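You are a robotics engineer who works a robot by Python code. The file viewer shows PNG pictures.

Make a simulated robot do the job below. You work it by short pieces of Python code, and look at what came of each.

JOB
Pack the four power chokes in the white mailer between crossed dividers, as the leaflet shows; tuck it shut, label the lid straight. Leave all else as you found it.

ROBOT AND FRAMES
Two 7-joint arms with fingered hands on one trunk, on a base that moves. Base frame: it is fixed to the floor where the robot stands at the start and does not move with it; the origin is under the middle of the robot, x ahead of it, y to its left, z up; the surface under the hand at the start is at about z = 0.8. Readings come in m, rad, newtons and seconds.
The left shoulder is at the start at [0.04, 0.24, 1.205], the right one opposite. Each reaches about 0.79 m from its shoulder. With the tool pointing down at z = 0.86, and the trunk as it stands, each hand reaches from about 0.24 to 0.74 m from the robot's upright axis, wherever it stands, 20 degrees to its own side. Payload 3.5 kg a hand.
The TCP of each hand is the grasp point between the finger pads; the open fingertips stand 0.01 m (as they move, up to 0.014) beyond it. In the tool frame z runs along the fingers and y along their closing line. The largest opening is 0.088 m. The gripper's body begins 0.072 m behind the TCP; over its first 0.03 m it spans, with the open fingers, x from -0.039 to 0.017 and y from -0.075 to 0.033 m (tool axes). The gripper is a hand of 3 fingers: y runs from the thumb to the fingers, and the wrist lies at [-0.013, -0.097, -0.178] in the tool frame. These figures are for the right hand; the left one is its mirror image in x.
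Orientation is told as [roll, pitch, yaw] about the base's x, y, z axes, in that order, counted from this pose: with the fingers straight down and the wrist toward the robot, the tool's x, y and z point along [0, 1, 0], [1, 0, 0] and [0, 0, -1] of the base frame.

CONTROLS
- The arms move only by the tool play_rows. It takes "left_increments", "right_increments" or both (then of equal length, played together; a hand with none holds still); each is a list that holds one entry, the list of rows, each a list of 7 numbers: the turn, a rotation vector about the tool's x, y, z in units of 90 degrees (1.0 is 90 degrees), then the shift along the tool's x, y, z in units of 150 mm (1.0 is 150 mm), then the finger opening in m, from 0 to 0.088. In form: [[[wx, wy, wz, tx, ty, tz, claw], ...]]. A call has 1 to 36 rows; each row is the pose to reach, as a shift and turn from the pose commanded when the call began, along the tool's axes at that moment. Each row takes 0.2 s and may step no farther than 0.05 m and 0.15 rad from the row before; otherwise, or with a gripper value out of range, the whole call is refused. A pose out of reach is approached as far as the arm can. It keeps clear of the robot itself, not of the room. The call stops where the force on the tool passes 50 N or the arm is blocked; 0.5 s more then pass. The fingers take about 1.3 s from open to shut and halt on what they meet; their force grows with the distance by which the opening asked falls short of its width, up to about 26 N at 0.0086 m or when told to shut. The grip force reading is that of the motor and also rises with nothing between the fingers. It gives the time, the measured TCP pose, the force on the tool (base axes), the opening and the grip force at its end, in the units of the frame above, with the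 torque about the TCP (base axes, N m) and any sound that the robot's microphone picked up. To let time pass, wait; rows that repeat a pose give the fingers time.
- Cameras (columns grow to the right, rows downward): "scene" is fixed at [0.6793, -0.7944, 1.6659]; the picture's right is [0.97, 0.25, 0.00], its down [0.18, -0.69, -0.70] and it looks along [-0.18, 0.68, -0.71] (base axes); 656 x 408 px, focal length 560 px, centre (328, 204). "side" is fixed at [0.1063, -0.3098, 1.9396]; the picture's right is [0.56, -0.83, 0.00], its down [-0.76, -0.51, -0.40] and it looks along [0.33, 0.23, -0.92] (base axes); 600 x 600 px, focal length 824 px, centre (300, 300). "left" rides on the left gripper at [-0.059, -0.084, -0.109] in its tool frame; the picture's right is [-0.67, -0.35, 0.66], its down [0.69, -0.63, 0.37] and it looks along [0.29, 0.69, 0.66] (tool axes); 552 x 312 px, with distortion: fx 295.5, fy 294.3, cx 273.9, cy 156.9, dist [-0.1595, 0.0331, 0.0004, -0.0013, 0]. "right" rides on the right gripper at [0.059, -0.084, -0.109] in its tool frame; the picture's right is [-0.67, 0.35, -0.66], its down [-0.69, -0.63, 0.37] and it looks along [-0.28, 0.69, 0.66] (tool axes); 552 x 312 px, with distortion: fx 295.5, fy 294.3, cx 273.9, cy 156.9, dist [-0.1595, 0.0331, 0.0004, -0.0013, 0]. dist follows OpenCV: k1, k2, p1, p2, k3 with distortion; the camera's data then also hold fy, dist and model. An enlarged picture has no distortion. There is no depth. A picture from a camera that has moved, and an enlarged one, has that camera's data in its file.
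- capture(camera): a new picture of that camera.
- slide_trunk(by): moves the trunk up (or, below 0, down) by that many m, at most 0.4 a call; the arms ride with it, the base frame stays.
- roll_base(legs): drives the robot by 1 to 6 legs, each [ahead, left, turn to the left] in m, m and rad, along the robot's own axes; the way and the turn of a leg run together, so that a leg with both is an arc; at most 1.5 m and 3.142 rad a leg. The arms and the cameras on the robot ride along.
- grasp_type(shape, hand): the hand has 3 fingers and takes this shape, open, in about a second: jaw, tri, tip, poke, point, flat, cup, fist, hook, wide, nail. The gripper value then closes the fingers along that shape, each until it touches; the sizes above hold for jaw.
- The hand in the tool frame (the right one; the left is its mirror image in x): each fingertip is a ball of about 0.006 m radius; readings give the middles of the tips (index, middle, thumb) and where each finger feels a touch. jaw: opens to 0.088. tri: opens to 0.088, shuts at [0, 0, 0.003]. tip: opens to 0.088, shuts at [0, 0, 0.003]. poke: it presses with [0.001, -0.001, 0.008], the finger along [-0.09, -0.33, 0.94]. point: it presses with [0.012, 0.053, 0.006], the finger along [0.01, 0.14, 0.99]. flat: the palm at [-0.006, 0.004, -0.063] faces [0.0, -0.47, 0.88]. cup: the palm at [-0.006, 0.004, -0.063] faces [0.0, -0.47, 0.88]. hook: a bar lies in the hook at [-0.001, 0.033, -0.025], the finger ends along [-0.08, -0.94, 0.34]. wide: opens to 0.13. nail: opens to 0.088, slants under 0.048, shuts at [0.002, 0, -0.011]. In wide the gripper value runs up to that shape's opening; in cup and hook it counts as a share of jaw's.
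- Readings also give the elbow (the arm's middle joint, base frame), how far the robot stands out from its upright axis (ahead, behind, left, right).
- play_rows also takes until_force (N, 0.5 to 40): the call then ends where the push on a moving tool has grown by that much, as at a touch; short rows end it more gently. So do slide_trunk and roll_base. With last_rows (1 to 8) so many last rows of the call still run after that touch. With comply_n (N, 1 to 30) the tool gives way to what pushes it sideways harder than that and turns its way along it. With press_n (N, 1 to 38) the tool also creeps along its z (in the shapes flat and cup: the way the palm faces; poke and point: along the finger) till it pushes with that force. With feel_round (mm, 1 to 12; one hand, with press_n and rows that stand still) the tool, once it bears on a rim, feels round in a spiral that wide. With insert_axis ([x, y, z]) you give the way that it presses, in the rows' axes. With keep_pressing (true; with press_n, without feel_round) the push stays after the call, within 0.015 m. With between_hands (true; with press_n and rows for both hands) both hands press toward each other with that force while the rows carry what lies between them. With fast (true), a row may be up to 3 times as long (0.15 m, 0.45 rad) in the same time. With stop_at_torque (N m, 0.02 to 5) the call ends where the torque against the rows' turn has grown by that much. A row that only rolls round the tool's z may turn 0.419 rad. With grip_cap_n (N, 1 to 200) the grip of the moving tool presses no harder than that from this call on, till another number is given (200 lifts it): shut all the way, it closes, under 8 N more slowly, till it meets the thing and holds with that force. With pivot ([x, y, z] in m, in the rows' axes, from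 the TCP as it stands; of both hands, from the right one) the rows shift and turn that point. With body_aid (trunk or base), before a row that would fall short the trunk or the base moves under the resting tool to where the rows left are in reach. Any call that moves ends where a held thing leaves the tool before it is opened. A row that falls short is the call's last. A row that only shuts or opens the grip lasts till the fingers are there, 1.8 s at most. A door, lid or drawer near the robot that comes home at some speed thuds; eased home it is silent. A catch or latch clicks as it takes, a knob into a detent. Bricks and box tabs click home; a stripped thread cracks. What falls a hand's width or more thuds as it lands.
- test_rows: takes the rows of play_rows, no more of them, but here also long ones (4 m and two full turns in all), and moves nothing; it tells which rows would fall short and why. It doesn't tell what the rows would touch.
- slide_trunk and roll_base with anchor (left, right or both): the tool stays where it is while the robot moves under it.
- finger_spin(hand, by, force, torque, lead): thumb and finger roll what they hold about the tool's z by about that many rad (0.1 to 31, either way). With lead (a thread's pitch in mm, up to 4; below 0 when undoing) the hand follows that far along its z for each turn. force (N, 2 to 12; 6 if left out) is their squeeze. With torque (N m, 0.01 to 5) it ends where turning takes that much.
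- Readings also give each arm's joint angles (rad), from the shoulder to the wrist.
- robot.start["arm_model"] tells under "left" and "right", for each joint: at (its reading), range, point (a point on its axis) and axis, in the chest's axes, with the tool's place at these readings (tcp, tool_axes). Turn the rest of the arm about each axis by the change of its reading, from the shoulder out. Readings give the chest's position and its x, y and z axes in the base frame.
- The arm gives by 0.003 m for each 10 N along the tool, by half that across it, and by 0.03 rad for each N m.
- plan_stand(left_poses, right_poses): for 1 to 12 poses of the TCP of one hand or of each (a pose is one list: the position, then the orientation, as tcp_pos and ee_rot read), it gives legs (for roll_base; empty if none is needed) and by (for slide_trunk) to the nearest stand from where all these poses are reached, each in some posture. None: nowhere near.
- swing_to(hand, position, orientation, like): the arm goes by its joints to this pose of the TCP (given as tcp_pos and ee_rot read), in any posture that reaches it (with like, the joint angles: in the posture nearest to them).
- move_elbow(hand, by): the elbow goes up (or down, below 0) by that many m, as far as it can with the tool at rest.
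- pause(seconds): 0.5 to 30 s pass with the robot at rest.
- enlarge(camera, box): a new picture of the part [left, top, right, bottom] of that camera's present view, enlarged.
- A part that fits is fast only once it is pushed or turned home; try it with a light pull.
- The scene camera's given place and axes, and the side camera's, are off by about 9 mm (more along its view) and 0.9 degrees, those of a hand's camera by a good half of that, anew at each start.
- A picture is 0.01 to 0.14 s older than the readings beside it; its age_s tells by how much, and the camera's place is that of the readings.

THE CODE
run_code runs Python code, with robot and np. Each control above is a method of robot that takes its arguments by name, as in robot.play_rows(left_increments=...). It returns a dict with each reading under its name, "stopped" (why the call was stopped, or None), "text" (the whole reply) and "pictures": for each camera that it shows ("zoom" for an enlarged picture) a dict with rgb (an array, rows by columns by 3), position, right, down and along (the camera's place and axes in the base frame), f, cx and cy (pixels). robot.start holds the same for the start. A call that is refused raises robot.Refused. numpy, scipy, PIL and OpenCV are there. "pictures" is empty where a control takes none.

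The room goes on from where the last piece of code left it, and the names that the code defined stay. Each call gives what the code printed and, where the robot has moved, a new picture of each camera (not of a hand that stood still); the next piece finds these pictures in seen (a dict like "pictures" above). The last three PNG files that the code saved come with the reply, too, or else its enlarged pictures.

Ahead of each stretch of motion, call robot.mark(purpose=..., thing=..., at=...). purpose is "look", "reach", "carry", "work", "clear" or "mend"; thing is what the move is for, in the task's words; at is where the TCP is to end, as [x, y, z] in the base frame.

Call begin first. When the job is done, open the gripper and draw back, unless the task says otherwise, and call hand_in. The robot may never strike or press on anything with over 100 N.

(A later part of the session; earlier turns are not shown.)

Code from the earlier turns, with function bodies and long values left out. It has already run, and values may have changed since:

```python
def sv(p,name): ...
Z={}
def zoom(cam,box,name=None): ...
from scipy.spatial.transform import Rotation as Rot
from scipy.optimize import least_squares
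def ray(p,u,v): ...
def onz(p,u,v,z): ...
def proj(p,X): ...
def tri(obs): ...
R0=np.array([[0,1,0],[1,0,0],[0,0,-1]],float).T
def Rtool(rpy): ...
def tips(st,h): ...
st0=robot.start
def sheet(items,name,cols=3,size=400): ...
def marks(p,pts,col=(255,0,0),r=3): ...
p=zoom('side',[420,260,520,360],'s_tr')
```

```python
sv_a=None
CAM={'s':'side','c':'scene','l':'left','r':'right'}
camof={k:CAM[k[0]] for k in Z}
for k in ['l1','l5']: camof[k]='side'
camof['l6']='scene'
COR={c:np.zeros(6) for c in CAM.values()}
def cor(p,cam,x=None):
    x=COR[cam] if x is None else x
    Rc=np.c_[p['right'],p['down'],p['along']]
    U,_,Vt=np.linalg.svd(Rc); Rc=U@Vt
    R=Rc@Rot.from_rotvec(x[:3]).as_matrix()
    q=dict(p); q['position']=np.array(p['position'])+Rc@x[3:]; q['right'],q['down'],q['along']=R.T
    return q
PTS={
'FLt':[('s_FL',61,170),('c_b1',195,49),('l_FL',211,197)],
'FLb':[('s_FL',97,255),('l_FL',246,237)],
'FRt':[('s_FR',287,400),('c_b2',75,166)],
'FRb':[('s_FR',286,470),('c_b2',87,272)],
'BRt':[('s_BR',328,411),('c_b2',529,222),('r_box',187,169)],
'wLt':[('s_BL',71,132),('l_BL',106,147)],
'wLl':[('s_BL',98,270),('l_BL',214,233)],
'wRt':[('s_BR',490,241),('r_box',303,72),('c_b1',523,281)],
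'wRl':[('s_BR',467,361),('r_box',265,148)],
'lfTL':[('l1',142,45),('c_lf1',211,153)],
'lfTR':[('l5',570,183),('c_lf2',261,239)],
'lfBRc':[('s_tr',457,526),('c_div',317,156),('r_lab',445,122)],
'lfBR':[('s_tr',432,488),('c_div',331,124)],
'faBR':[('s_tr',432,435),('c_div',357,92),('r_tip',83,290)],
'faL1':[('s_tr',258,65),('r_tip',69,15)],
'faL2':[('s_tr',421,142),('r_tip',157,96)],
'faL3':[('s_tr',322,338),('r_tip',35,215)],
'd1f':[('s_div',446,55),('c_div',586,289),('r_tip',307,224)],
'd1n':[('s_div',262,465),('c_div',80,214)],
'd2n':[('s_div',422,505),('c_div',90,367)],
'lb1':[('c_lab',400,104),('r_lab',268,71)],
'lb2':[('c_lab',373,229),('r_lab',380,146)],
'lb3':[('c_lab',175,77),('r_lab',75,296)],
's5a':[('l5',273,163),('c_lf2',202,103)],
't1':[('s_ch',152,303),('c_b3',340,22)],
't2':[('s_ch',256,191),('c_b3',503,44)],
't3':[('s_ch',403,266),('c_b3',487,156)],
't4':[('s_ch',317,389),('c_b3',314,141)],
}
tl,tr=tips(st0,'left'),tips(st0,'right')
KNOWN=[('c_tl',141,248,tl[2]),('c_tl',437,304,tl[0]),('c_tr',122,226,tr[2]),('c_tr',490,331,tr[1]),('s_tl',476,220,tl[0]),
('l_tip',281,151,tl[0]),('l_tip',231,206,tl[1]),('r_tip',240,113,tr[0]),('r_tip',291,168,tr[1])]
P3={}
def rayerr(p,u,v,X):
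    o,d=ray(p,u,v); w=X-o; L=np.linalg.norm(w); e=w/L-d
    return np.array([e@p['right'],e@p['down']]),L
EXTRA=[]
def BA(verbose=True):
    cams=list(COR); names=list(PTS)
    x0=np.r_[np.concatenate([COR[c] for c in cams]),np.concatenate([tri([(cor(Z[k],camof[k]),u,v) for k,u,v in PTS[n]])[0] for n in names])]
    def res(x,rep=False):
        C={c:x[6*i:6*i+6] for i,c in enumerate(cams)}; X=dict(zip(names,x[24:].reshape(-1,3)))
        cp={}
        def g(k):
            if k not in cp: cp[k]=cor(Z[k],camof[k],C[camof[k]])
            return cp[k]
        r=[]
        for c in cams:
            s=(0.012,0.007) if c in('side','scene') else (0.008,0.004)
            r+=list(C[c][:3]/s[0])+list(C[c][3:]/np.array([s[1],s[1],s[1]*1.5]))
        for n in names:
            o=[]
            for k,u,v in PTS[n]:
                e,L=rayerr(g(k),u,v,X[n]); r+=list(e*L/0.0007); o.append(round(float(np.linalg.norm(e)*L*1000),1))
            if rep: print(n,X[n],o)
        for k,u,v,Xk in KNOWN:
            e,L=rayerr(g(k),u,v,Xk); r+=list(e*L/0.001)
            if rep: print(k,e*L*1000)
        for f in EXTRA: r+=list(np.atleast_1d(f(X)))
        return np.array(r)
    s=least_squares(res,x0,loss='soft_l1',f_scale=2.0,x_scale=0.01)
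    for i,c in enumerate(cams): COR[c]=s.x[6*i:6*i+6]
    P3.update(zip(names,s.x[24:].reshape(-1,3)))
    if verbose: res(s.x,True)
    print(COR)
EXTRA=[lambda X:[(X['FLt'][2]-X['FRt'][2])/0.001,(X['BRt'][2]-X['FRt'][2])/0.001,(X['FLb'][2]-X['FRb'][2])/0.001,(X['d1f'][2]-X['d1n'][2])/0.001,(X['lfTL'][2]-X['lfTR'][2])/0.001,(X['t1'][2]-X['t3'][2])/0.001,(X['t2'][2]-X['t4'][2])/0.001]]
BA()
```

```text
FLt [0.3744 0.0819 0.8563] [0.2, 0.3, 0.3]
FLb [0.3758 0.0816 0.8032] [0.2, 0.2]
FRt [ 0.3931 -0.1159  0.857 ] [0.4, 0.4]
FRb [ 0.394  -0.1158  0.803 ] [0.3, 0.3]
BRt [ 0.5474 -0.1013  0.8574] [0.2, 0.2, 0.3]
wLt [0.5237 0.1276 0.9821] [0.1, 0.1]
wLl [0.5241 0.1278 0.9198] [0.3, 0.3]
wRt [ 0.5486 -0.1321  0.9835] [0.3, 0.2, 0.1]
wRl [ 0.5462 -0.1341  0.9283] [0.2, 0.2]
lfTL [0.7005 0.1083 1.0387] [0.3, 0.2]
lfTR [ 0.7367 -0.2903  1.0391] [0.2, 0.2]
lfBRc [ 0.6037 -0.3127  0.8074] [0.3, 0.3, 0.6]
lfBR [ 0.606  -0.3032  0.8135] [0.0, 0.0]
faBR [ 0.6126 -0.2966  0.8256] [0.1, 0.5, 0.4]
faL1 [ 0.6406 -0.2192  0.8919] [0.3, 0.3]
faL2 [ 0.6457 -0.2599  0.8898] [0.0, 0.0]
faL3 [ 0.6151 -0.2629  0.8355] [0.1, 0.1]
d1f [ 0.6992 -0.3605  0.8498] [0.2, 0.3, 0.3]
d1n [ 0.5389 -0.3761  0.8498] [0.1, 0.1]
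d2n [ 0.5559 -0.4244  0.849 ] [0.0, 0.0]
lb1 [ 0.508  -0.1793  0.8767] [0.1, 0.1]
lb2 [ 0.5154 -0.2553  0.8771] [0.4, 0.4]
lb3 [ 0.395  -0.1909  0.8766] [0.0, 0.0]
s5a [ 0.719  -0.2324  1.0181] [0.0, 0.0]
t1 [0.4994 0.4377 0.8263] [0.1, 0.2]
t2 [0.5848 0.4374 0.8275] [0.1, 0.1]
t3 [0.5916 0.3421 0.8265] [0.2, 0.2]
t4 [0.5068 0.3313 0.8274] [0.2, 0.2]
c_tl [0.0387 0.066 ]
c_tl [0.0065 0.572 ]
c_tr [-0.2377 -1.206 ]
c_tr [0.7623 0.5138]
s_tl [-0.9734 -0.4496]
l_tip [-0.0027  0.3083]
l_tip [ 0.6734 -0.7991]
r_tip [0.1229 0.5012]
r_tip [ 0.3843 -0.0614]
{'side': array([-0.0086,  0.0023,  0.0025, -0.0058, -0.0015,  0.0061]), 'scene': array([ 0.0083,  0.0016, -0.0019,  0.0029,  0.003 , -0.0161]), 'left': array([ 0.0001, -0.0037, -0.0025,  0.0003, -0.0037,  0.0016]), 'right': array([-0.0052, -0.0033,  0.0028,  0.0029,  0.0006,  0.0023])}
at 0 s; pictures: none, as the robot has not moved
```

```python
def C(k): return cor(Z[k],camof[k])
def zoom(cam,box,name=None):
    r=robot.enlarge(camera=cam,box=[int(round(b)) for b in box]); p=r['pictures']['zoom']
    if name: sv(p,name+'.png'); Z[name]=p; camof[name]=cam
    return p
def T(*obs): return tri([(C(k),u,v) for k,u,v in obs])
def onplane(p,u,v,P0,n):
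    o,d=ray(p,u,v); return o+d*((P0-o)@n)/(d@n)
vv=P3['FLt']-P3['FRt']; vv[2]=0; W=np.linalg.norm(vv); vv/=W; uu=np.array([vv[1],-vv[0],0]); zz=np.array([0,0,1.])
BO=(P3['FLt']+P3['FRt'])/2; BO[2]=0
byaw=np.arctan2(uu[1],uu[0]); print('W',W,'yaw',np.degrees(byaw),BO)
def tob(X): X=np.array(X)-BO; return np.array([X@uu,X@vv,X@zz]).T
def fromb(u,v,z): return BO+u*uu+v*vv+z*zz
for n in ['FLt','FLb','FRt','FRb','BRt','wLt','wLl','wRt','wRl','lb1','lb2','lb3','d1f','d1n','d2n','lfBRc','lfTL']: print(n,tob(P3[n]))
for n,(k,u,v) in {'FL inner rim':('s_FL',110,168),'FL front wall end':('s_FL',84,172),'FR inner':('s_FR',259,366),'FR fw end':('s_FR',271,381),'notchL':('s_FL',425,352),'notchR':('s_FL',516,402),'BR inner':('s_BR',288,411),'BL inner':('s_BL',262,477),'BL outer':('s_BL',237,451)}.items():
    print(n,tob(onz(C(k),u,v,0.857)))
print('floor BR',tob(T(('s_BR',250,474),('r_box',137,187))[0]),T(('s_BR',250,474),('r_box',137,187))[1])
print('floor BL',tob(T(('s_BL',273,581),('l_BL',409,277))[0]))
print('lid TL',tob(T(('s_BL',231,163),('l_BL',134,1))[0]),'wing root',tob(T(('s_BL',231,172),('l_BL',147,16))[0]))
print('lid TR',tob(T(('s_BR',316,104),('c_b1',547,130))[0]),T(('s_BR',316,104),('c_b1',547,130))[1])
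print('wing R root',tob(T(('s_BR',317,121),('c_b1',544,150))[0]))
print('tuck TL',tob(T(('s_BL',268,77),('c_b3',272,80))[0]),T(('s_BL',268,77),('c_b3',272,80))[1])
for n,(k,u,v) in {'tuck TL':('s_BL',268,81),'tuck L2':('s_BL',244,90),'tuck root L':('s_BL',249,166),'tuck TR':('s_box',430,150),'tuck root R':('s_BR',294,96),'crease':('s_BL',600,335),'hinge':('s_BR',100,310),'wing L low':('s_BL',250,458),'wing crease L':('s_BL',262,380),'wing crease R':('s_BR',296,260)}.items():
    print(n,tob(onplane(C(k),u,v,fromb(0.151,0,0),uu)))
for n,(k,u,v) in {'d2f':('s_div',573,154),'d2n':('s_div',422,505),'d1 notch a':('s_div',357,247),'d1 notch b':('s_div',348,268),'d1f L':('s_div',442,53),'d1f R':('s_div',450,56)}.items():
    print(n,onz(C(k),u,v,0.8495))
print('d1 near bottom',T(('s_div',231,499),('c_div',82,279)))
zoom('side',[500,300,590,390],'s_d1');zoom('side',[495,345,585,435],'s_d2');zoom('scene',[300,352,410,408],'c_d')
```

```text
W 0.19874416855291072 yaw 5.379892407626739 [ 0.3838 -0.017   0.    ]
FLt [-0.      0.0994  0.8563]
FLb [0.0014 0.099  0.8032]
FRt [-0.     -0.0994  0.857 ]
FRb [ 0.0009 -0.0993  0.803 ]
BRt [ 0.155  -0.0992  0.8574]
wLt [0.1529 0.1309 0.9821]
wLl [0.1533 0.131  0.9198]
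wRt [ 0.1533 -0.1301  0.9835]
wRl [ 0.1508 -0.1318  0.9283]
lb1 [ 0.1085 -0.1732  0.8767]
lb2 [ 0.1087 -0.2496  0.8771]
lb3 [-0.0051 -0.1741  0.8766]
d1f [ 0.2819 -0.3716  0.8498]
d1n [ 0.1208 -0.3721  0.8498]
d2n [ 0.1332 -0.4217  0.849 ]
lfBRc [ 0.1912 -0.315   0.8074]
lfTL [0.3271 0.0951 1.0387]
FL inner rim [0.005  0.0902 0.857 ]
FL front wall end [0.0016 0.0945 0.857 ]
FR inner [ 0.0034 -0.0912  0.857 ]
FR fw end [ 0.0018 -0.0949  0.857 ]
notchL [0.0011 0.0107 0.857 ]
notchR [ 0.0007 -0.0115  0.857 ]
BR inner [ 0.1507 -0.091   0.857 ]
BL inner [0.151  0.0901 0.857 ]
BL outer [0.1542 0.0992 0.857 ]
floor BR [ 0.1363 -0.0874  0.8417] [0.0018, 0.0018]
floor BL [0.1445 0.0864 0.8135]
lid TL [0.1526 0.0878 1.004 ] wing root [0.1535 0.0885 0.9976]
lid TR [ 0.1541 -0.0867  1.0055] [0.0001, 0.0001]
wing R root [ 0.1539 -0.0876  0.9983]
tuck TL [0.154  0.0758 1.045 ] [0.0001, 0.0001]
tuck TL [0.151  0.0737 1.0494]
tuck L2 [0.151  0.0802 1.0409]
tuck root L [0.151  0.0816 1.0093]
tuck TR [ 0.151  -0.0705  1.0543]
tuck root R [ 0.151  -0.0828  1.0106]
crease [ 0.151  -0.0051  1.0089]
hinge [ 0.151  -0.0399  0.861 ]
wing L low [0.151  0.093  0.8643]
wing crease L [0.151  0.0861 0.9096]
wing crease R [ 0.151  -0.088   0.9364]
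d2f [ 0.6907 -0.4112  0.8495]
d2n [ 0.5558 -0.4243  0.8495]
d1 notch a [ 0.6218 -0.3672  0.8495]
d1 notch b [ 0.6137 -0.3681  0.8495]
d1f L [ 0.6991 -0.3589  0.8495]
d1f R [ 0.6996 -0.3616  0.8495]
d1 near bottom (array([ 0.539 , -0.3763,  0.8083]), [0.0007, 0.0007])
at 0 s; pictures: s_d1.png, s_d2.png, c_d.png
```

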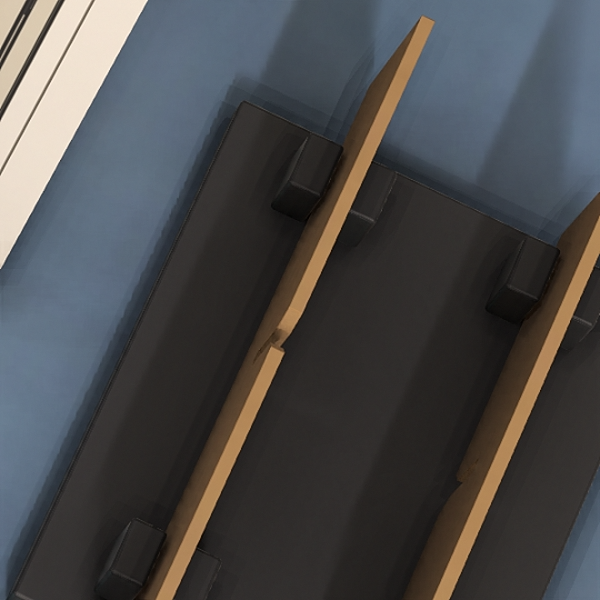

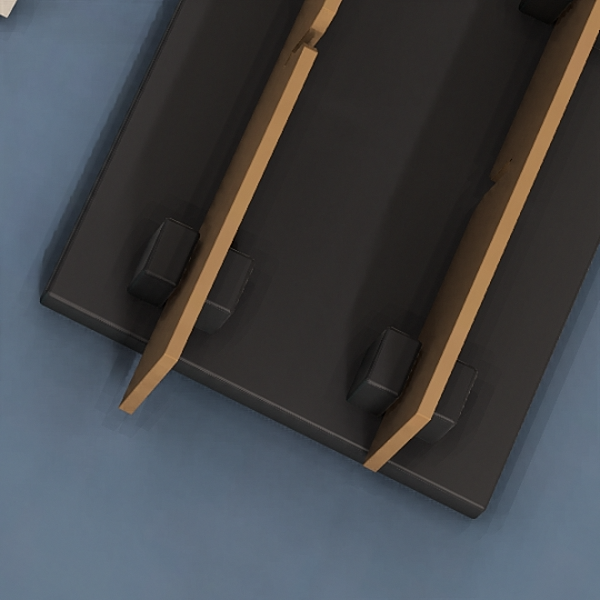

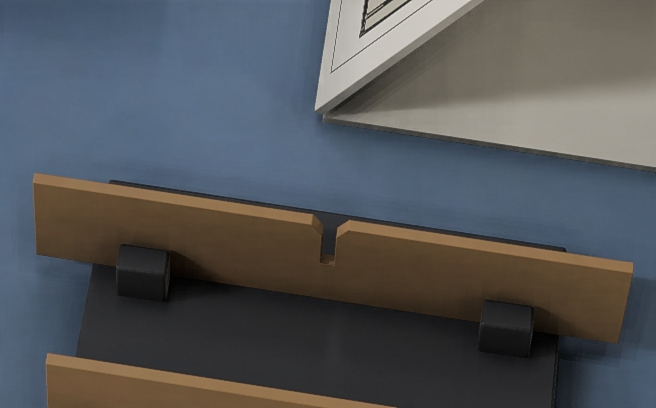

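```python
from scipy.interpolate import PchipInterpolator
S=dict(robot.start)
def upd(r):
    for k,v in r.items():
        if k not in('pictures',): S[k]=v
    return r
def pose(h): return np.array(S[h+'_tcp_pos'],float),Rtool(S[h+'_ee_rot'])
def rpy(R): return Rot.from_matrix(R@R0.T).as_euler('xyz')
def Rb(yaw=0,ty=0,tx=0):
    # tool orientation: yaw (deg) in the box frame, then turns about the tool's y and x (deg)
    return Rot.from_euler('z',byaw+np.radians(yaw)).as_matrix()@R0@Rot.from_euler('y',ty,degrees=True).as_matrix()@Rot.from_euler('x',tx,degrees=True).as_matrix()
def mkrow(p0,Ra,p,R,g):
    return list(Rot.from_matrix(Ra.T@R).as_rotvec()/(np.pi/2))+list(Ra.T@(p-p0)/0.15)+[float(np.clip(g,0,0.088))]
GR={'left':0.088,'right':0.088}
def path(h,wps,v=0.04,w=0.13,n=None,start=None,ease=True):
    # wps: (pos,R,grip); smooth path from the present pose
    p0,Ra=start[:2] if start else pose(h)
    g0=start[2] if start else GR[h]
    P=[p0];Rs=[Ra];G=[g0]
    for p,R,g in wps:
        P.append(np.array(p,float) if p is not None else P[-1]);Rs.append(R if R is not None else Rs[-1]);G.append(g if g is not None else G[-1])
    t=[0]
    for i in range(1,len(P)):
        t.append(t[-1]+max(np.linalg.norm(P[i]-P[i-1])/v,Rot.from_matrix(Rs[i-1].T@Rs[i]).magnitude()/w,0.3))
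    t=np.array(t); Rm=Rs[len(Rs)//2]
    rv=np.array([Rot.from_matrix(Rm.T@R).as_rotvec() for R in Rs])
    f=PchipInterpolator(t,np.c_[np.array(P),rv,G])
    N=n or max(1,int(np.ceil(t[-1]*(1.25 if ease else 1))))
    while True:
        s=np.arange(1,N+1)/N
        if ease: s=0.55*s+0.45*(3*s*s-2*s**3)
        Y=f(s*t[-1]); out=[(y[:3],Rm@Rot.from_rotvec(y[3:6]).as_matrix(),y[6]) for y in Y]
        pr=[(p0,Ra,0)]+out
        ok=all(np.linalg.norm(pr[i+1][0]-pr[i][0])<0.048 and Rot.from_matrix(pr[i][1].T@pr[i+1][1]).magnitude()<0.145 for i in range(N))
        if ok: return out
        N+=1
def rows(h,ps):
    p0,Ra=pose(h); return [mkrow(p0,Ra,*q) for q in ps]
def show(r=None,hs=('left','right')):
    if r is not None: print('stopped:',r.get('stopped'),'t',r.get('time_s'))
    for h in hs:
        p,R=pose(h); print(h,'box',tob(p),'pos',p,'rpy',np.degrees(S[h+'_ee_rot']).round(1),'F',S[h+'_ft_force'],'w',S[h+'_grip_width'],'gf',S[h+'_finger_force'])
    if r is not None:
        for l in r['text'].split('\n'):
            if not any(l.startswith(a) for a in ('time_s','left_tcp','right_tcp','left_ee','right_ee','left_ft_force:','right_ft_force:','left_wrist','right_wrist','left_grip_w','right_grip_w','left_finger','right_finger','left_shape','right_shape','left_joint','right_joint','left_elbow','right_elbow','trunk travel','robot x','stands out','chest')): print('  |',l)
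def play(left=None,right=None,quiet=False,**kw):
    a={}
    if left is not None and right is not None:
        n=max(len(left),len(right)); left=list(left)+[left[-1]]*(n-len(left)); right=list(right)+[right[-1]]*(n-len(right))
    if left is not None: a['left_increments']=[rows('left',left)]
    if right is not None: a['right_increments']=[rows('right',right)]
    r=upd(robot.play_rows(**a,**kw))
    if left is not None: GR['left']=float(left[-1][2])
    if right is not None: GR['right']=float(right[-1][2])
    if not quiet: show(r,[h for h,x in(('left',left),('right',right)) if x is not None])
    return r
def test(left=None,right=None):
    a={}
    if left is not None and right is not None:
        n=max(len(left),len(right)); left=list(left)+[left[-1]]*(n-len(left)); right=list(right)+[right[-1]]*(n-len(right))
    if left is not None: a['left_increments']=[rows('left',left)]
    if right is not None: a['right_increments']=[rows('right',right)]
    r=robot.test_rows(**a); print(r['text']); return r
def P6(p,R): return [float(a) for a in list(p)+list(rpy(R))]
for ty in (0,15,-15): print(ty,Rb(90,ty)[:,2])
g1=fromb(0.176,-0.372,0.838); g2=fromb(0.174,-0.4217,0.838)
for ty in (0,-15,-25):
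    print('ty',ty); test(right=[(g1+[0,0,.08],Rb(90,ty),.03),(g1,Rb(90,ty),.03),(g2,Rb(90,ty),.03)])
    print(robot.plan_stand(right_poses=[P6(g1,Rb(90,ty)),P6(g2,Rb(90,ty)),P6(g2+[0,0,.1],Rb(90,ty)),P6(fromb(.077,.025,.835),Rb(0,ty)),P6(fromb(.05,0,.835),Rb(90,ty))])['text'])
# table edge
for u,v in [(100,338),(300,441),(533,565)]: print(onz(cor(st0['pictures']['side'],'side'),u,v,0.802))
for u,v in [(190,400),(240,265),(300,100)]: print(onz(cor(st0['pictures']['scene'],'scene'),u,v,0.802))
```

```text
0 [ 0.  0. -1.]
15 [-0.2577 -0.0243 -0.9659]
-15 [ 0.2577  0.0243 -0.9659]
ty 0
right hand would fall short: row 1, 2, 3 (row 1: the arm is stretched; short by 0.016 m and 0.14 rad; the last pose is in reach with the trunk moved by -0.25 m; with body_aid the robot looks for a place from which the rows are in reach)
right fingertips at the last pose, as now bent (base frame): [[0.585, -0.373, 0.837], [0.599, -0.37, 0.836], [0.6, -0.471, 0.838]]
legs: [[0.075, -0.075, 0.0]]
by: -0.2
ty -15
right hand would fall short: row 2, 3 (row 2: the arm is stretched; short by 0.02 m and 0.0 rad; the last pose is in reach with the trunk moved by -0.15 m; with body_aid the robot looks for a place from which the rows are in reach)
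right fingertips at the last pose, as now bent (base frame): [[0.586, -0.372, 0.836], [0.6, -0.37, 0.839], [0.6, -0.471, 0.838]]
legs: [[0.075, -0.075, 0.0]]
by: -0.2
ty -25
right hand would fall short: row 3 (row 3: the arm is stretched; short by 0.021 m and 0.0 rad; the last pose is in reach with the trunk moved by -0.1 m; with body_aid the robot looks for a place from which the rows are in reach)
right fingertips at the last pose, as now bent (base frame): [[0.587, -0.372, 0.835], [0.6, -0.37, 0.84], [0.6, -0.471, 0.838]]
legs: [[0.075, -0.075, 0.0]]
by: -0.2
[0.2946 0.1757 0.802 ]
[ 0.3315 -0.1527  0.802 ]
[ 0.3656 -0.4989  0.802 ]
[ 0.3623 -0.4515  0.802 ]
[ 0.3398 -0.1654  0.802 ]
[0.2911 0.416  0.802 ]
at 0 s; pictures: scene, side
```

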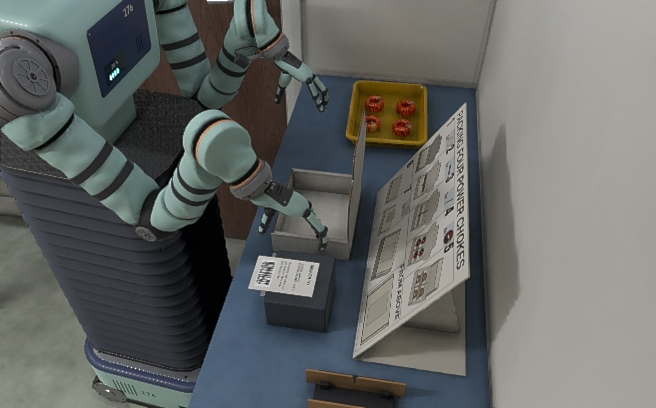

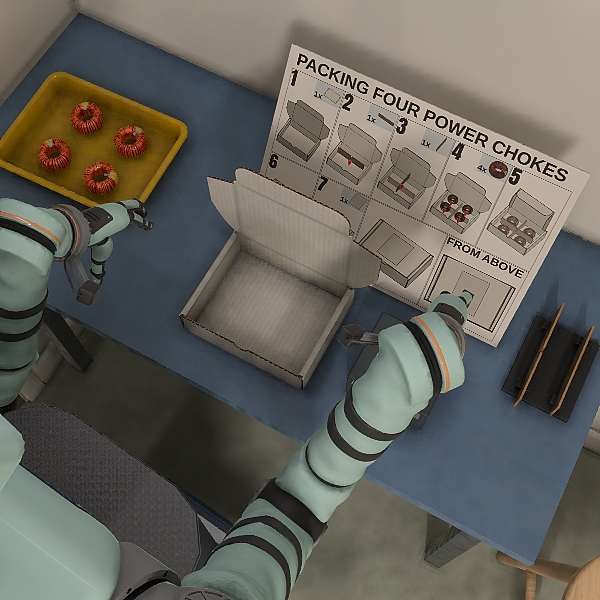

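```python
AM=robot.start['arm_model']
def chest(st=None):
    st=st or S
    return np.array(st['chest position']),np.array(st['chest axes']).T
def fk(h,q,ch=None):
    m=AM[h]; c,Rc=ch or chest()
    R=np.eye(3);t=np.zeros(3);pts=[];axs=[]
    for i in range(7):
        a=np.array(m['axis'][i]);a/=np.linalg.norm(a);p=np.array(m['point'][i])
        pts.append(R@p+t);axs.append(R@a)
        Ri=Rot.from_rotvec(a*(q[i]-m['at'][i])).as_matrix()
        t=R@(p-Ri@p)+t;R=R@Ri
    return c+Rc@(R@np.array(m['tcp'])+t),Rc@R@np.array(m['tool_axes']).T,c+np.array(pts)@Rc.T,np.array(axs)@Rc.T
def ik(h,p,R,q0,ch=None,it=60,marg=0.03):
    q=np.array(q0,float); rg=np.array(AM[h]['range'])
    for k in range(it):
        P,Rq,pts,ax=fk(h,q,ch)
        e=np.r_[p-P,0.25*Rot.from_matrix(R@Rq.T).as_rotvec()]
        if np.linalg.norm(e)<2e-4: break
        J=np.r_[np.cross(ax,P-pts).T,0.25*ax.T]
        w=np.ones(7)
        for _ in range(3):
            Jw=J*w; dq=w*(Jw.T@np.linalg.solve(Jw@Jw.T+1e-4*np.eye(6),e))
            bad=((q+dq<rg[:,0]+marg)&(dq<0))|((q+dq>rg[:,1]-marg)&(dq>0))
            if not bad.any(): break
            w[bad]=0.02
        dq*=min(1,0.3/np.abs(dq).max()); q=np.clip(q+dq,rg[:,0]+marg,rg[:,1]-marg)
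    return q,np.linalg.norm(e)
for h in('left','right'):
    P,R,pts,ax=fk(h,S[h+'_joint angles']); print(P,S[h+'_tcp_pos'],pts[3],S[h+'_elbow'],pts[5],'hand axis in tool',R.T@ax[6],R.T@(pts[5]-P))
def chs(dx,dy,dth=0,dz=0):
    c,Rc=chest(st0); Rz=Rot.from_euler('z',dth).as_matrix(); return Rz@c+[dx,dy,dz],Rz@Rc
def chain(h,ps,ch,q=None):
    q=np.array(S[h+'_joint angles']) if q is None else q; P,R,_,_=fk(h,q,ch); out=[]
    for p,Rt in ps:
        n=int(max(np.linalg.norm(p-P)/0.06,Rot.from_matrix(R.T@Rt).magnitude()/0.25))+1
        rv=Rot.from_matrix(R.T@Rt).as_rotvec()
        for i in range(1,n+1): q,e=ik(h,P+(p-P)*i/n,R@Rot.from_rotvec(rv*i/n).as_matrix(),q,ch)
        P,R=p,Rt; out.append((q,e,fk(h,q,ch)[2][3]))
    return out
for b in [(0,0,0,0),(0.04,-0.06,0,0),(0.05,-0.08,0,-0.05),(0.05,-0.05,0,-0.1)]:
  for ty in (0,-20):
    print(b,ty)
    for q,e,el in chain('right',[(g1,Rb(90,ty)),(fromb(.077,.025,.835),Rb(0,ty)),(g2,Rb(90,ty)),(fromb(.05,0,.835),Rb(90,ty))],chs(*b)): print('   ',q.round(2),round(e,4),el.round(2))
zoom('scene',[60,80,300,408],'c_base')
```

```text
[0.3727 0.1562 0.9781] [0.3743, 0.1544, 0.9765] [0.1215 0.201  0.9159] [0.1232, 0.1993, 0.916] [0.2758 0.1684 1.1559] hand axis in tool [-0.     -0.6017 -0.7986] [ 0.0127 -0.0969 -0.1778]
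[ 0.4801 -0.2436  1.0131] [0.4817, -0.2428, 1.0111] [ 0.2183 -0.2113  0.9593] [0.2161, -0.2095, 0.9615] [ 0.3827 -0.2558  1.1907] hand axis in tool [-0.      0.6018  0.7986] [-0.0126 -0.0969 -0.1778]
(0, 0, 0, 0) 0
    [ 1.19  0.53  1.04  0.1   0.55 -1.86 -1.57] 0.0381 [ 0.32 -0.35  1.13]
    [ 1.37 -0.37 -1.57  0.06  1.44 -1.16  1.19] 0.1322 [ 0.26 -0.05  1.1 ]
    [ 1.18  0.54  1.43  0.22  0.2  -1.95 -1.63] 0.0544 [ 0.31 -0.36  1.12]
    [ 1.77 -0.37  2.54  1.24 -0.66 -1.72 -1.86] 0.0598 [ 0.3  -0.06  1.18]
(0, 0, 0, 0) -20
    [ 1.02  0.56  0.3   0.28  1.46 -1.76 -1.77] 0.0001 [ 0.3  -0.36  1.1 ]
    [ 0.38 -0.36 -0.47  1.47 -0.22 -1.73  0.89] 0.0001 [ 0.13 -0.11  0.95]
    [ 1.05  0.84 -1.11  0.39  2.74 -1.47 -1.9 ] 0.0205 [ 0.29 -0.4   1.11]
    [ 1.27  0.73 -1.66  1.77  1.1  -0.47 -0.07] 0.0 [ 0.32 -0.36  1.14]
(0.04, -0.06, 0, 0) 0
    [ 0.99  0.43  0.32  0.49  1.45 -2.13 -1.2 ] 0.0 [ 0.35 -0.38  1.07]
    [ 0.27 -0.36 -0.57  1.6  -0.04 -1.65  1.01] 0.0001 [ 0.14 -0.18  0.94]
    [ 1.06  0.59 -0.12  0.27  1.8  -1.96 -1.39] 0.0096 [ 0.35 -0.41  1.11]
    [ 0.56  0.06 -0.53  1.55  1.39 -1.8  -0.31] 0.0 [ 0.24 -0.29  0.95]
(0.04, -0.06, 0, 0) -20
    [ 0.66  0.41  0.25  1.06  1.61 -1.96 -1.29] 0.0002 [ 0.28 -0.4   0.99]
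    [ 0.49 -0.32 -0.75  1.38  0.02 -1.97  1.28] 0.0 [ 0.19 -0.18  0.95]
    [ 0.78  0.88 -0.61  0.89  2.26 -1.44 -1.58] 0.0001 [ 0.28 -0.49  1.08]
    [ 0.76  0.45 -1.06  1.8   1.08 -1.11 -0.2 ] 0.0 [ 0.29 -0.38  1.  ]
(0.05, -0.08, 0, -0.05) 0
    [ 0.9   0.34  0.39  0.89  1.69 -2.52 -0.74] 0.0 [ 0.34 -0.39  0.99]
    [ 0.4  -0.33 -0.66  1.67  0.15 -1.92  1.22] 0.0 [ 0.18 -0.2   0.89]
    [ 0.93  0.62 -0.06  0.69  1.96 -2.21 -0.98] 0.0001 [ 0.34 -0.45  1.03]
    [ 0.63  0.04 -0.54  1.65  1.45 -1.92 -0.11] 0.0 [ 0.27 -0.3   0.91]
(0.05, -0.08, 0, -0.05) -20
    [ 0.64  0.39  0.27  1.29  1.7  -2.15 -1.02] 0.0001 [ 0.28 -0.42  0.94]
    [ 0.57 -0.37 -0.76  1.43  0.16 -2.19  1.37] 0.0 [ 0.22 -0.18  0.92]
    [ 0.71  0.94 -0.47  1.16  2.18 -1.5  -1.34] 0.0 [ 0.27 -0.53  1.03]
    [ 0.78  0.38 -0.97  1.89  1.13 -1.33 -0.07] 0.0 [ 0.31 -0.38  0.95]
(0.05, -0.05, 0, -0.1) 0
    [ 0.94  0.44  0.36  0.92  1.98 -2.75 -0.49] 0.0 [ 0.35 -0.38  0.96]
    [ 0.41 -0.36 -0.59  1.84  0.25 -2.13  1.18] 0.0 [ 0.19 -0.16  0.85]
    [ 1.    0.58  0.28  0.69  1.91 -2.59 -0.76] 0.0 [ 0.35 -0.41  0.99]
    [ 0.57 -0.14 -0.28  1.78  1.61 -2.45  0.1 ] 0.0001 [ 0.25 -0.22  0.85]
(0.05, -0.05, 0, -0.1) -20
    [ 0.71  0.43  0.36  1.31  1.85 -2.38 -0.85] 0.0001 [ 0.3  -0.4   0.91]
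    [ 0.58 -0.35 -0.71  1.64  0.29 -2.41  1.36] 0.0 [ 0.22 -0.16  0.87]
    [ 0.7   0.89 -0.19  1.15  2.15 -1.81 -1.18] 0.0 [ 0.27 -0.5   0.97]
    [ 0.72  0.38 -0.77  2.03  1.28 -1.6  -0.04] 0.0 [ 0.3  -0.36  0.89]
at 0 s; pictures: c_base.png
```

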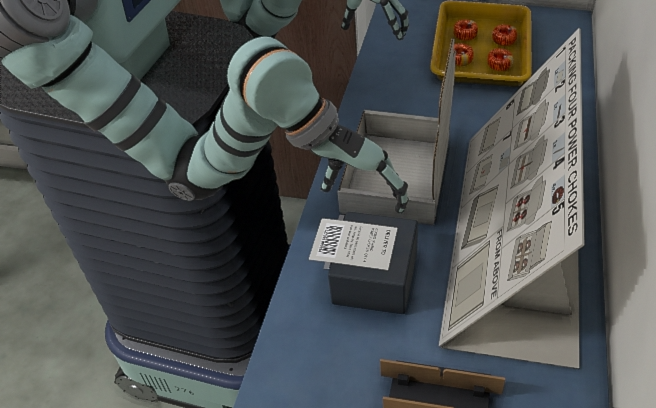

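```python
CH=[]
for a,b in [((164,331),(325,47)),((261,220),(485,68)),((392,290),(466,168)),((303,400),(305,148))]:
    X,e=T(('s_ch',*a),('c_b3',*b)); CH.append(X); print(X,tob(X),e)
for n,(k,u,v) in {'post1':('s_d2',172,245),'post2':('s_d2',394,355),'post3':('s_d1',313,165)}.items(): print(n,tob(onz(C(k),u,v,0.824)))
print('post top',tob(T(('s_d2',252,256),('c_d',169,263))[0]))
print('d1 slot',tob(onplane(C('c_d'),328,262,fromb(0,-0.3735,0),vv)),[tob(onplane(C('c_d'),u,v,fromb(0,-0.3735,0),vv)) for u,v in [(321,238),(336,238),(311,222),(350,227),(34,181),(36,253),(633,270),(618,342)]])
print('tray rim',[tob(T(*o)[0]) for o in [[('s_ch',553,250),('c_b3',578,238)]]])
ch=chs(0.045,-0.07)
for yaw in (0,-30):
  print(yaw)
  for q,e,el in chain('left',[(CH[3],Rb(yaw)),(fromb(.11,-.04,.82),Rb(-40)),(CH[2],Rb(yaw)),(fromb(.11,.04,.82),Rb(-40)),(CH[0],Rb(yaw)),(fromb(.04,-.04,.82),Rb(-60)),(CH[1],Rb(yaw)),(fromb(.04,.04,.82),Rb(-60))],ch): print('   ',q.round(2),round(e,4),el.round(2))
for q,e,el in chain('right',[(g1+[0,0,.07],Rb(90,-8)),(g1,Rb(90,-8)),(fromb(.077,.025,.93),Rb(0,-8)),(fromb(.077,.025,.835),Rb(0,-8)),(g2+[0,0,.07],Rb(90,-20)),(g2,Rb(90,-20)),(fromb(.05,0,.835),Rb(90,-20))],ch): print('   ',q.round(2),round(e,4),el.round(2))
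```

```text
[0.4937 0.4287 0.8153] [0.1512 0.4334 0.8153] [0.0003, 0.0003]
[0.5773 0.4314 0.8152] [0.2347 0.4283 0.8152] [0.0003, 0.0003]
[0.5815 0.3439 0.8157] [0.2307 0.3408 0.8157] [0.0003, 0.0003]
[0.5014 0.3395 0.8162] [0.1505 0.3439 0.8162] [0.0001, 0.0001]
post1 [ 0.1534 -0.3649  0.824 ]
post2 [ 0.1533 -0.415   0.824 ]
post3 [ 0.2514 -0.365   0.824 ]
post top [ 0.1581 -0.3798  0.8281]
d1 slot [ 0.2013 -0.3735  0.8309] [array([ 0.199 , -0.3735,  0.8435]), array([ 0.203 , -0.3735,  0.8447]), array([ 0.196 , -0.3735,  0.8513]), array([ 0.2065, -0.3735,  0.8517]), array([ 0.1207, -0.3735,  0.851 ]), array([ 0.1202, -0.3735,  0.811 ]), array([ 0.2818, -0.3735,  0.8514]), array([ 0.2818, -0.3735,  0.8107])]
tray rim [array([0.2857, 0.271 , 0.8328])]
0
    [ 0.1   0.57  0.12  1.75  0.89 -1.37  0.51] 0.0 [0.12 0.33 0.95]
    [ 0.39  0.13 -0.5   1.74  0.68 -1.52  0.51] 0.0 [0.2  0.19 0.93]
    [ 0.36  0.57  0.06  1.42  0.86 -1.29  0.43] 0.0 [0.2  0.33 0.97]
    [ 0.3   0.29 -0.39  1.86  0.84 -1.52  0.41] 0.0 [0.18 0.24 0.92]
    [ 0.09  0.71  0.22  1.55  1.08 -1.24  0.27] 0.0 [0.12 0.37 0.98]
    [ 0.3   0.24 -0.58  1.91  0.91 -1.55  0.28] 0.0 [0.18 0.22 0.92]
    [ 0.39  0.69  0.13  1.19  1.03 -1.17  0.17] 0.0001 [0.2  0.36 1.  ]
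    [ 0.2   0.4  -0.45  2.02  1.07 -1.54  0.16] 0.0 [0.15 0.27 0.93]
-30
    [ 0.16  0.58  0.22  1.58  1.33 -1.46 -0.17] 0.0001 [0.14 0.34 0.96]
    [ 0.34  0.01 -0.4   1.73  0.63 -1.55  0.39] 0.0 [0.18 0.16 0.92]
    [ 0.44  0.59  0.15  1.22  1.29 -1.38 -0.28] 0.0001 [0.22 0.33 0.98]
    [ 0.26  0.18 -0.3   1.86  0.8  -1.57  0.31] 0.0 [0.17 0.21 0.92]
    [ 0.19  0.73  0.29  1.33  1.52 -1.42 -0.41] 0.0001 [0.14 0.37 0.99]
    [ 0.25  0.14 -0.51  1.91  0.89 -1.61  0.2 ] 0.0 [0.16 0.19 0.91]
    [ 0.53  0.72  0.2   0.89  1.45 -1.35 -0.57] 0.0 [0.24 0.36 1.02]
    [ 0.16  0.31 -0.38  2.02  1.06 -1.61  0.1 ] 0.0 [0.13 0.25 0.92]
    [ 0.83  0.37  0.37  1.06  1.76 -2.48 -0.77] 0.0001 [ 0.32 -0.39  1.03]
    [ 0.81  0.32  0.42  0.88  1.47 -2.22 -1.12] 0.0001 [ 0.32 -0.38  1.02]
    [ 0.53 -0.36 -0.65  1.67  0.26 -2.21  1.31] 0.0001 [ 0.21 -0.17  0.96]
    [ 0.5  -0.21 -0.8   1.51  0.22 -1.92  1.39] 0.0 [ 0.21 -0.22  0.94]
    [ 0.76  0.99 -0.53  1.14  2.25 -1.51 -1.34] 0.0 [ 0.27 -0.53  1.1 ]
    [ 0.73  0.86 -0.53  0.96  2.18 -1.45 -1.52] 0.0 [ 0.28 -0.5   1.07]
    [ 0.7   0.39 -0.99  1.79  1.06 -1.19 -0.22] 0.0 [ 0.28 -0.38  0.98]
at 0 s; pictures: none, as the robot has not moved
```

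```python
g1=fromb(0.178,-0.372,0.838)
robot.mark(purpose='reach',thing='long divider',at=[float(a) for a in g1])
r=upd(robot.roll_base(legs=[[0.045,-0.07,0]])); show(r); print(S['robot x, y, heading'],S['chest position'],S['stands out'])
R1=Rb(90,-8)
pr=path('right',[(g1+[0,0,0.10],Rb(75,-8),0.035),(g1+[0,0,0.04],R1,0.03)])
pl=path('left',[(CH[3]+[-0.02,-0.03,0.125],Rb(-15),0.07)],n=len(pr))
t=test(left=pl,right=pr); print(len(pr))
```

```text
stopped: None t 1.7
left box [0.044  0.0975 0.9783] pos [0.4184 0.0842 0.9783] rpy [0.1 0.2 0.1] F [-0.8, 0.3, 0.9] w 0.0878 gf 0.0
right box [ 0.1131 -0.3098  1.011 ] pos [ 0.5254 -0.3148  1.011 ] rpy [0.1 0.1 0.1] F [-0.3, 0.3, 0.6] w 0.0876 gf 0.1
[0.0458, -0.0751, -0.001] [0.0422, -0.072, 1.2065] [0.545, 0.262, 0.302, 0.315]
every row is in reach
left fingertips at the last pose, as now bent (base frame): [[0.528, 0.297, 0.939], [0.531, 0.31, 0.938], [0.431, 0.318, 0.94]]
right fingertips at the last pose, as now bent (base frame): [[0.586, -0.322, 0.877], [0.6, -0.32, 0.878], [0.6, -0.42, 0.879]]
17
at 2 s; pictures: scene, right, left, side
```

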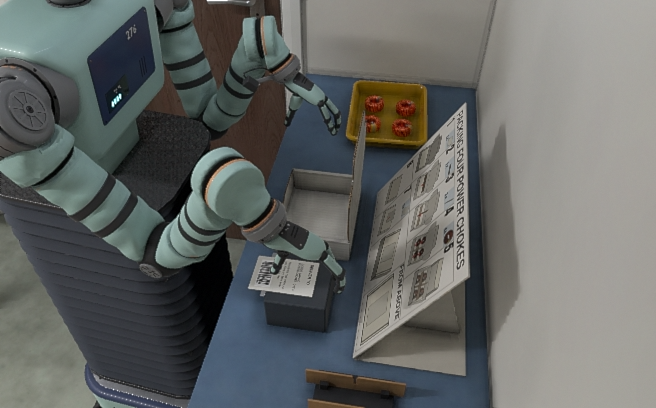

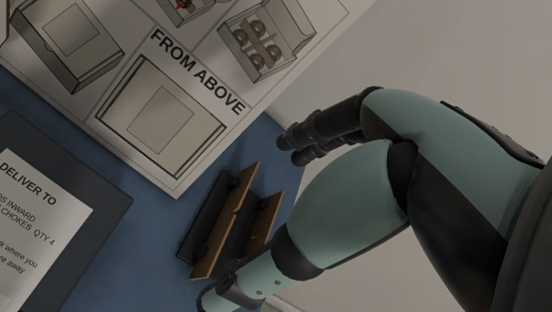

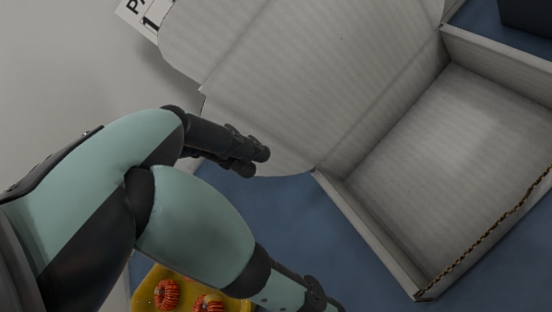

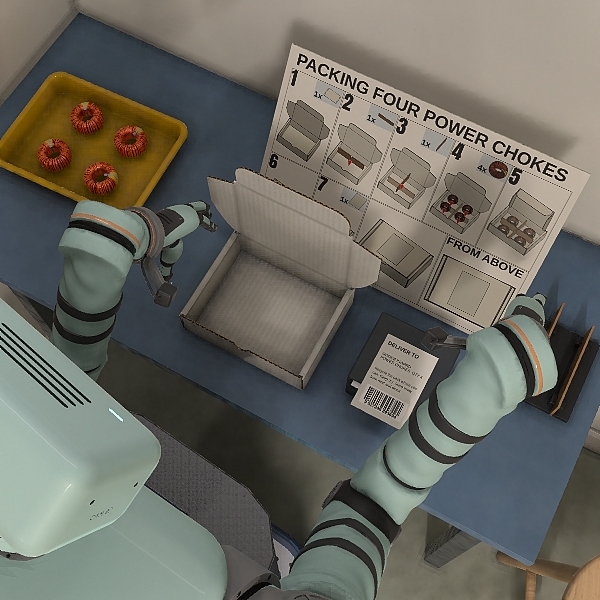

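```python
st1=dict(S)
zoom('side',[340,305,470,435],'s_lab')
p=zoom('right',[150,140,310,300],'r_div'); marks(C('r_div'),[P3['d1f'],P3['d1n'],P3['d2n'],P3['lfBRc']]).save('r_div.png')
p=zoom('left',[150,0,552,312],'l_box2'); marks(C('l_box2'),[P3[k] for k in('FLt','FLb','BRt','wLt','wLl')]).save('l_box2.png')
Z['s_fa']=zoom('side',[410,230,530,350]); camof['s_fa']='side'
```

```text
at 2 s; pictures: s_lab.png, r_div.png, l_box2.png
```

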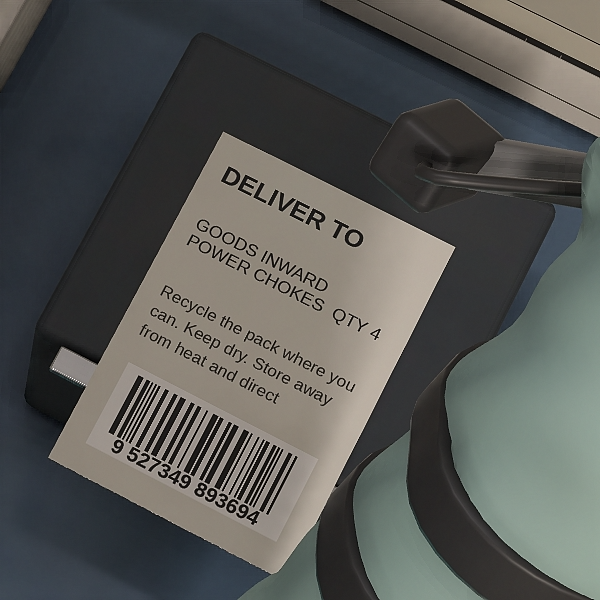

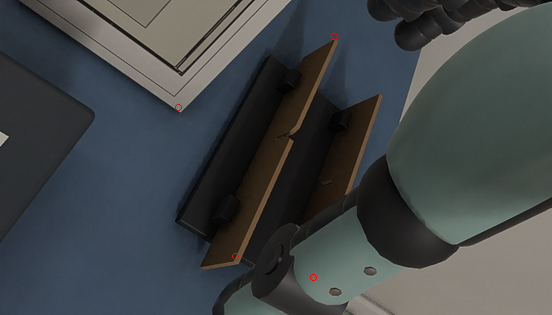

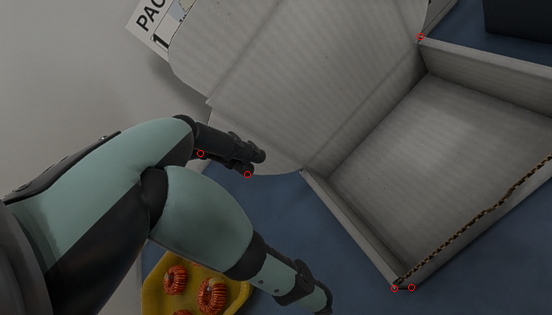

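```python
r=play(left=pl,right=pr)
st2=dict(S)
zoom('right',[150,90,400,290],'r_g1'); marks(C('r_g1'),[P3['d1f'],P3['d1n'],P3['d2n'],P3['lfBRc'],fromb(.2013,-.372,.85),*tips(S,'right')]).save('r_g1.png')
zoom('side',[480,290,600,430],'s_g1'); marks(C('s_g1'),tips(S,'right')).save('s_g1.png')
zoom('scene',[280,310,420,408],'c_g1'); marks(C('c_g1'),tips(S,'right')).save('c_g1.png')
print(tob(tips(S,'right')),S['right_joint angles'],S['chest position'])
```

```text
stopped: None t 6.1
left box [0.1273 0.3166 0.9406] pos [0.4808 0.3101 0.9406] rpy [-0.2 -0.3 -9.3] F [0.5, -0.8, -1.5] w 0.0683 gf 0.0
right box [ 0.1785 -0.3723  0.8799] pos [ 0.5964 -0.3709  0.8799] rpy [-8.1 -0.2 95.3] F [0.1, -0.6, -0.3] w 0.031 gf 0.0
  | left joints allow a turn about the tool's z of: [4.712, -3.142]
  | right joints allow a turn about the tool's z of: [2.094, -2.793]
[[ 0.1747 -0.3511  0.8759]
 [ 0.1869 -0.351   0.8785]
 [ 0.1791 -0.3936  0.8778]] [0.808, 0.377, 0.333, 1.002, 1.676, -2.335, -0.916] [0.0411, -0.0721, 1.2068]
at 6 s; pictures: scene, right, left, side, r_g1.png, s_g1.png, c_g1.png
```

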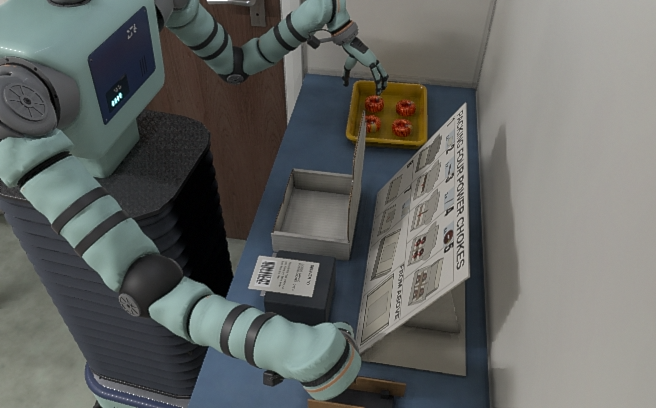

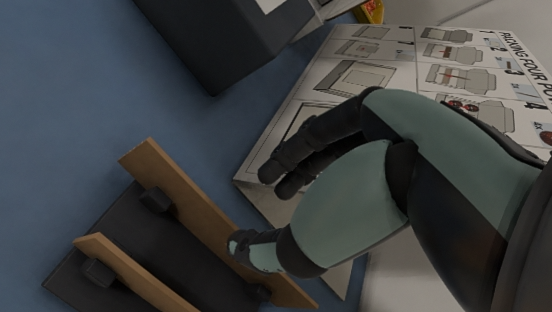

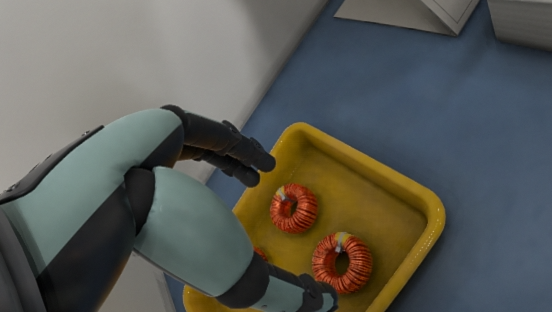

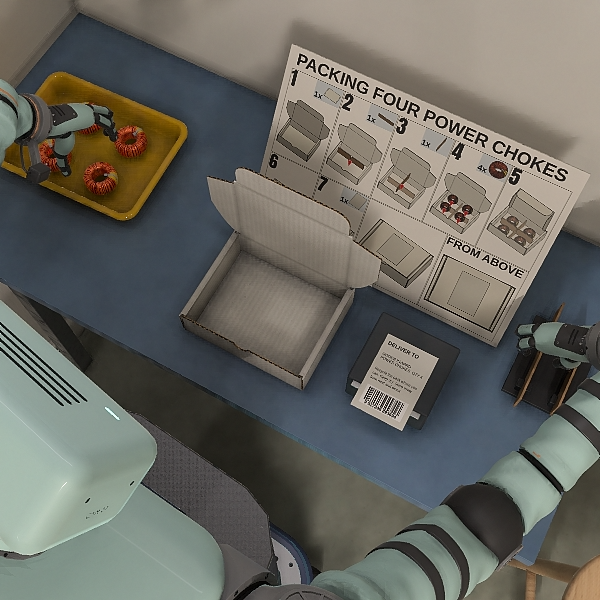

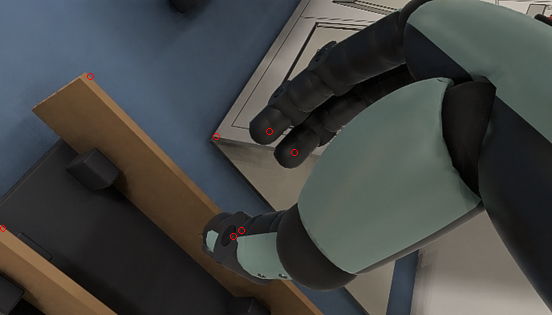

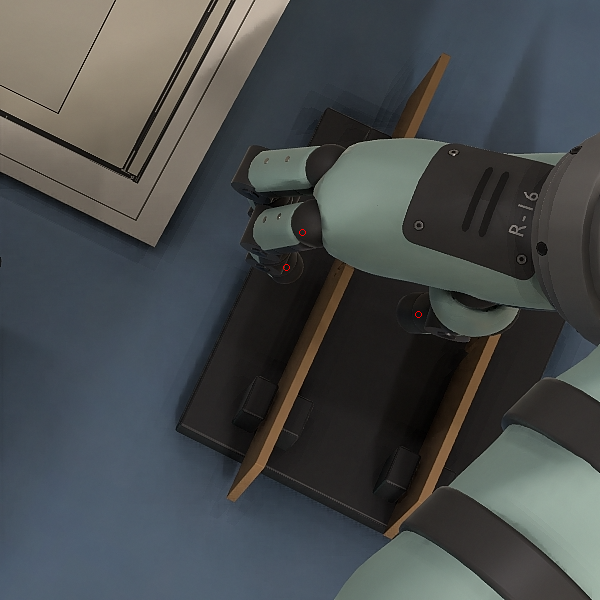

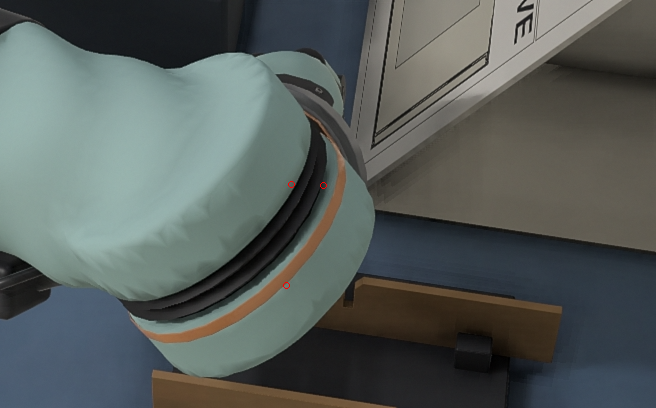

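```python
zoom('right',[200,140,340,290],'r_t2'); marks(C('r_t2'),[*tips(S,'right')]).save('r_t2.png')
zoom('left',[220,130,400,312],'l_t2'); marks(C('l_t2'),[*tips(S,'left'),*CH,P3['t3'],P3['t4']]).save('l_t2.png')
zoom('scene',[325,40,415,110],'c_t2'); marks(C('c_t2'),[*tips(S,'left')]).save('c_t2.png')
print(S['right_fingertips'],S['left_fingertips'])
```

```text
[[0.0044, 0.0212, 0.0035], [-0.0081, 0.0213, 0.0026], [-0.0003, -0.0213, 0.0021]] [[-0.0051, 0.0412, 0.0023], [0.0092, 0.0413, 0.0035], [0.0001, -0.0417, 0.0022]]
at 6 s; pictures: r_t2.png, l_t2.png, c_t2.png
```

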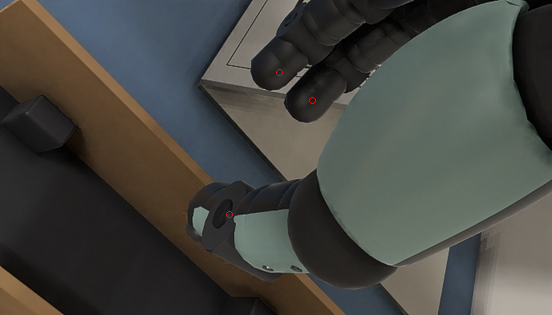

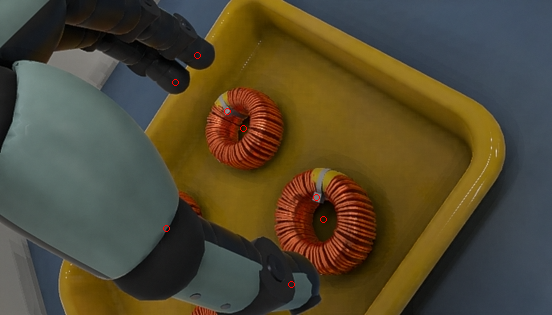

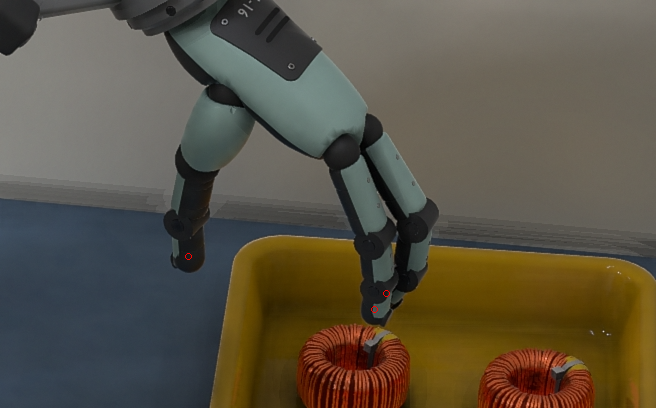

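```python
tr2=tips(st2,'right'); tl2=tips(st2,'left')
KNOWN+=[('r_t2',274,66,tr2[0]),('r_t2',308,99,tr2[1]),('r_t2',213,211,tr2[2]),('s_g1',285,266,tr2[0]),('s_g1',417,314,tr2[2]),('l_t2',197,53,tl2[0]),('l_t2',172,78,tl2[1]),('c_t2',188,256,tl2[2]),('c_t2',375,309,tl2[0])]
PTS['lfBRc']+=[('r_t2',200,81),('r_div',179,112)]; PTS['d1n']+=[('r_g1',85,74),('r_div',238,263)]; PTS['d1f']+=[('r_div',336,39)]; PTS['d2n']+=[('r_g1',3,229)]
PTS['lb1']+=[('s_lab',223,132)];PTS['lb2']+=[('s_lab',455,247)];PTS['lb3']+=[('s_lab',49,458)]
PTS['t3']+=[('l_t2',228,111)];PTS['t4']+=[('l_t2',317,197)]
BA(False)
for n in ['FLt','FRt','FLb','BRt','d1f','d1n','d2n','lb1','lb2','lb3']: print(n,tob(P3[n]))
g1=fromb(0.178,(tob(P3['d1f'])[1]*0.35+tob(P3['d1n'])[1]*0.65),0.8385)
robot.mark(purpose='reach',thing='long divider',at=[float(a) for a in g1])
pr=path('right',[(g1,R1,0.018)],v=0.015)+[(g1,R1,0.0)]
r=play(right=pr,grip_cap_n=14)
zoom('right',[60,90,400,312],'r_g1b')
```

```text
{'side': array([-0.0111,  0.0033,  0.0027, -0.0067, -0.0042,  0.004 ]), 'scene': array([ 0.0071,  0.0004, -0.0002,  0.004 ,  0.0019, -0.0182]), 'left': array([ 0.0006, -0.005 , -0.0042,  0.0008, -0.003 ,  0.0014]), 'right': array([-0.0033, -0.0034,  0.0055,  0.0036,  0.0014,  0.0019])}
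FLt [-0.0004  0.0993  0.8562]
FRt [-0.0004 -0.0997  0.8571]
FLb [0.001  0.0989 0.8031]
BRt [ 0.155  -0.0997  0.8575]
d1f [ 0.2816 -0.3728  0.8504]
d1n [ 0.1198 -0.3737  0.851 ]
d2n [ 0.1332 -0.4226  0.8498]
lb1 [ 0.1084 -0.174   0.8771]
lb2 [ 0.1086 -0.2501  0.8773]
lb3 [-0.0054 -0.1745  0.8768]
stopped: None t 9.0
right box [ 0.1773 -0.3733  0.8371] pos [ 0.5953 -0.372   0.8371] rpy [-8.1  0.3 95.3] F [0.8, 1.4, 0.5] w 0.0008 gf 14.2
  | right_touch: [[0.0037, 0.0, 0.0031], [-0.0099, 0.0014, 0.0028], [-0.0001, -0.002, 0.0023]]
  | right joints allow a turn about the tool's z of: [1.92, -0.524]
at 9 s; pictures: scene, right, side, r_g1b.png
```

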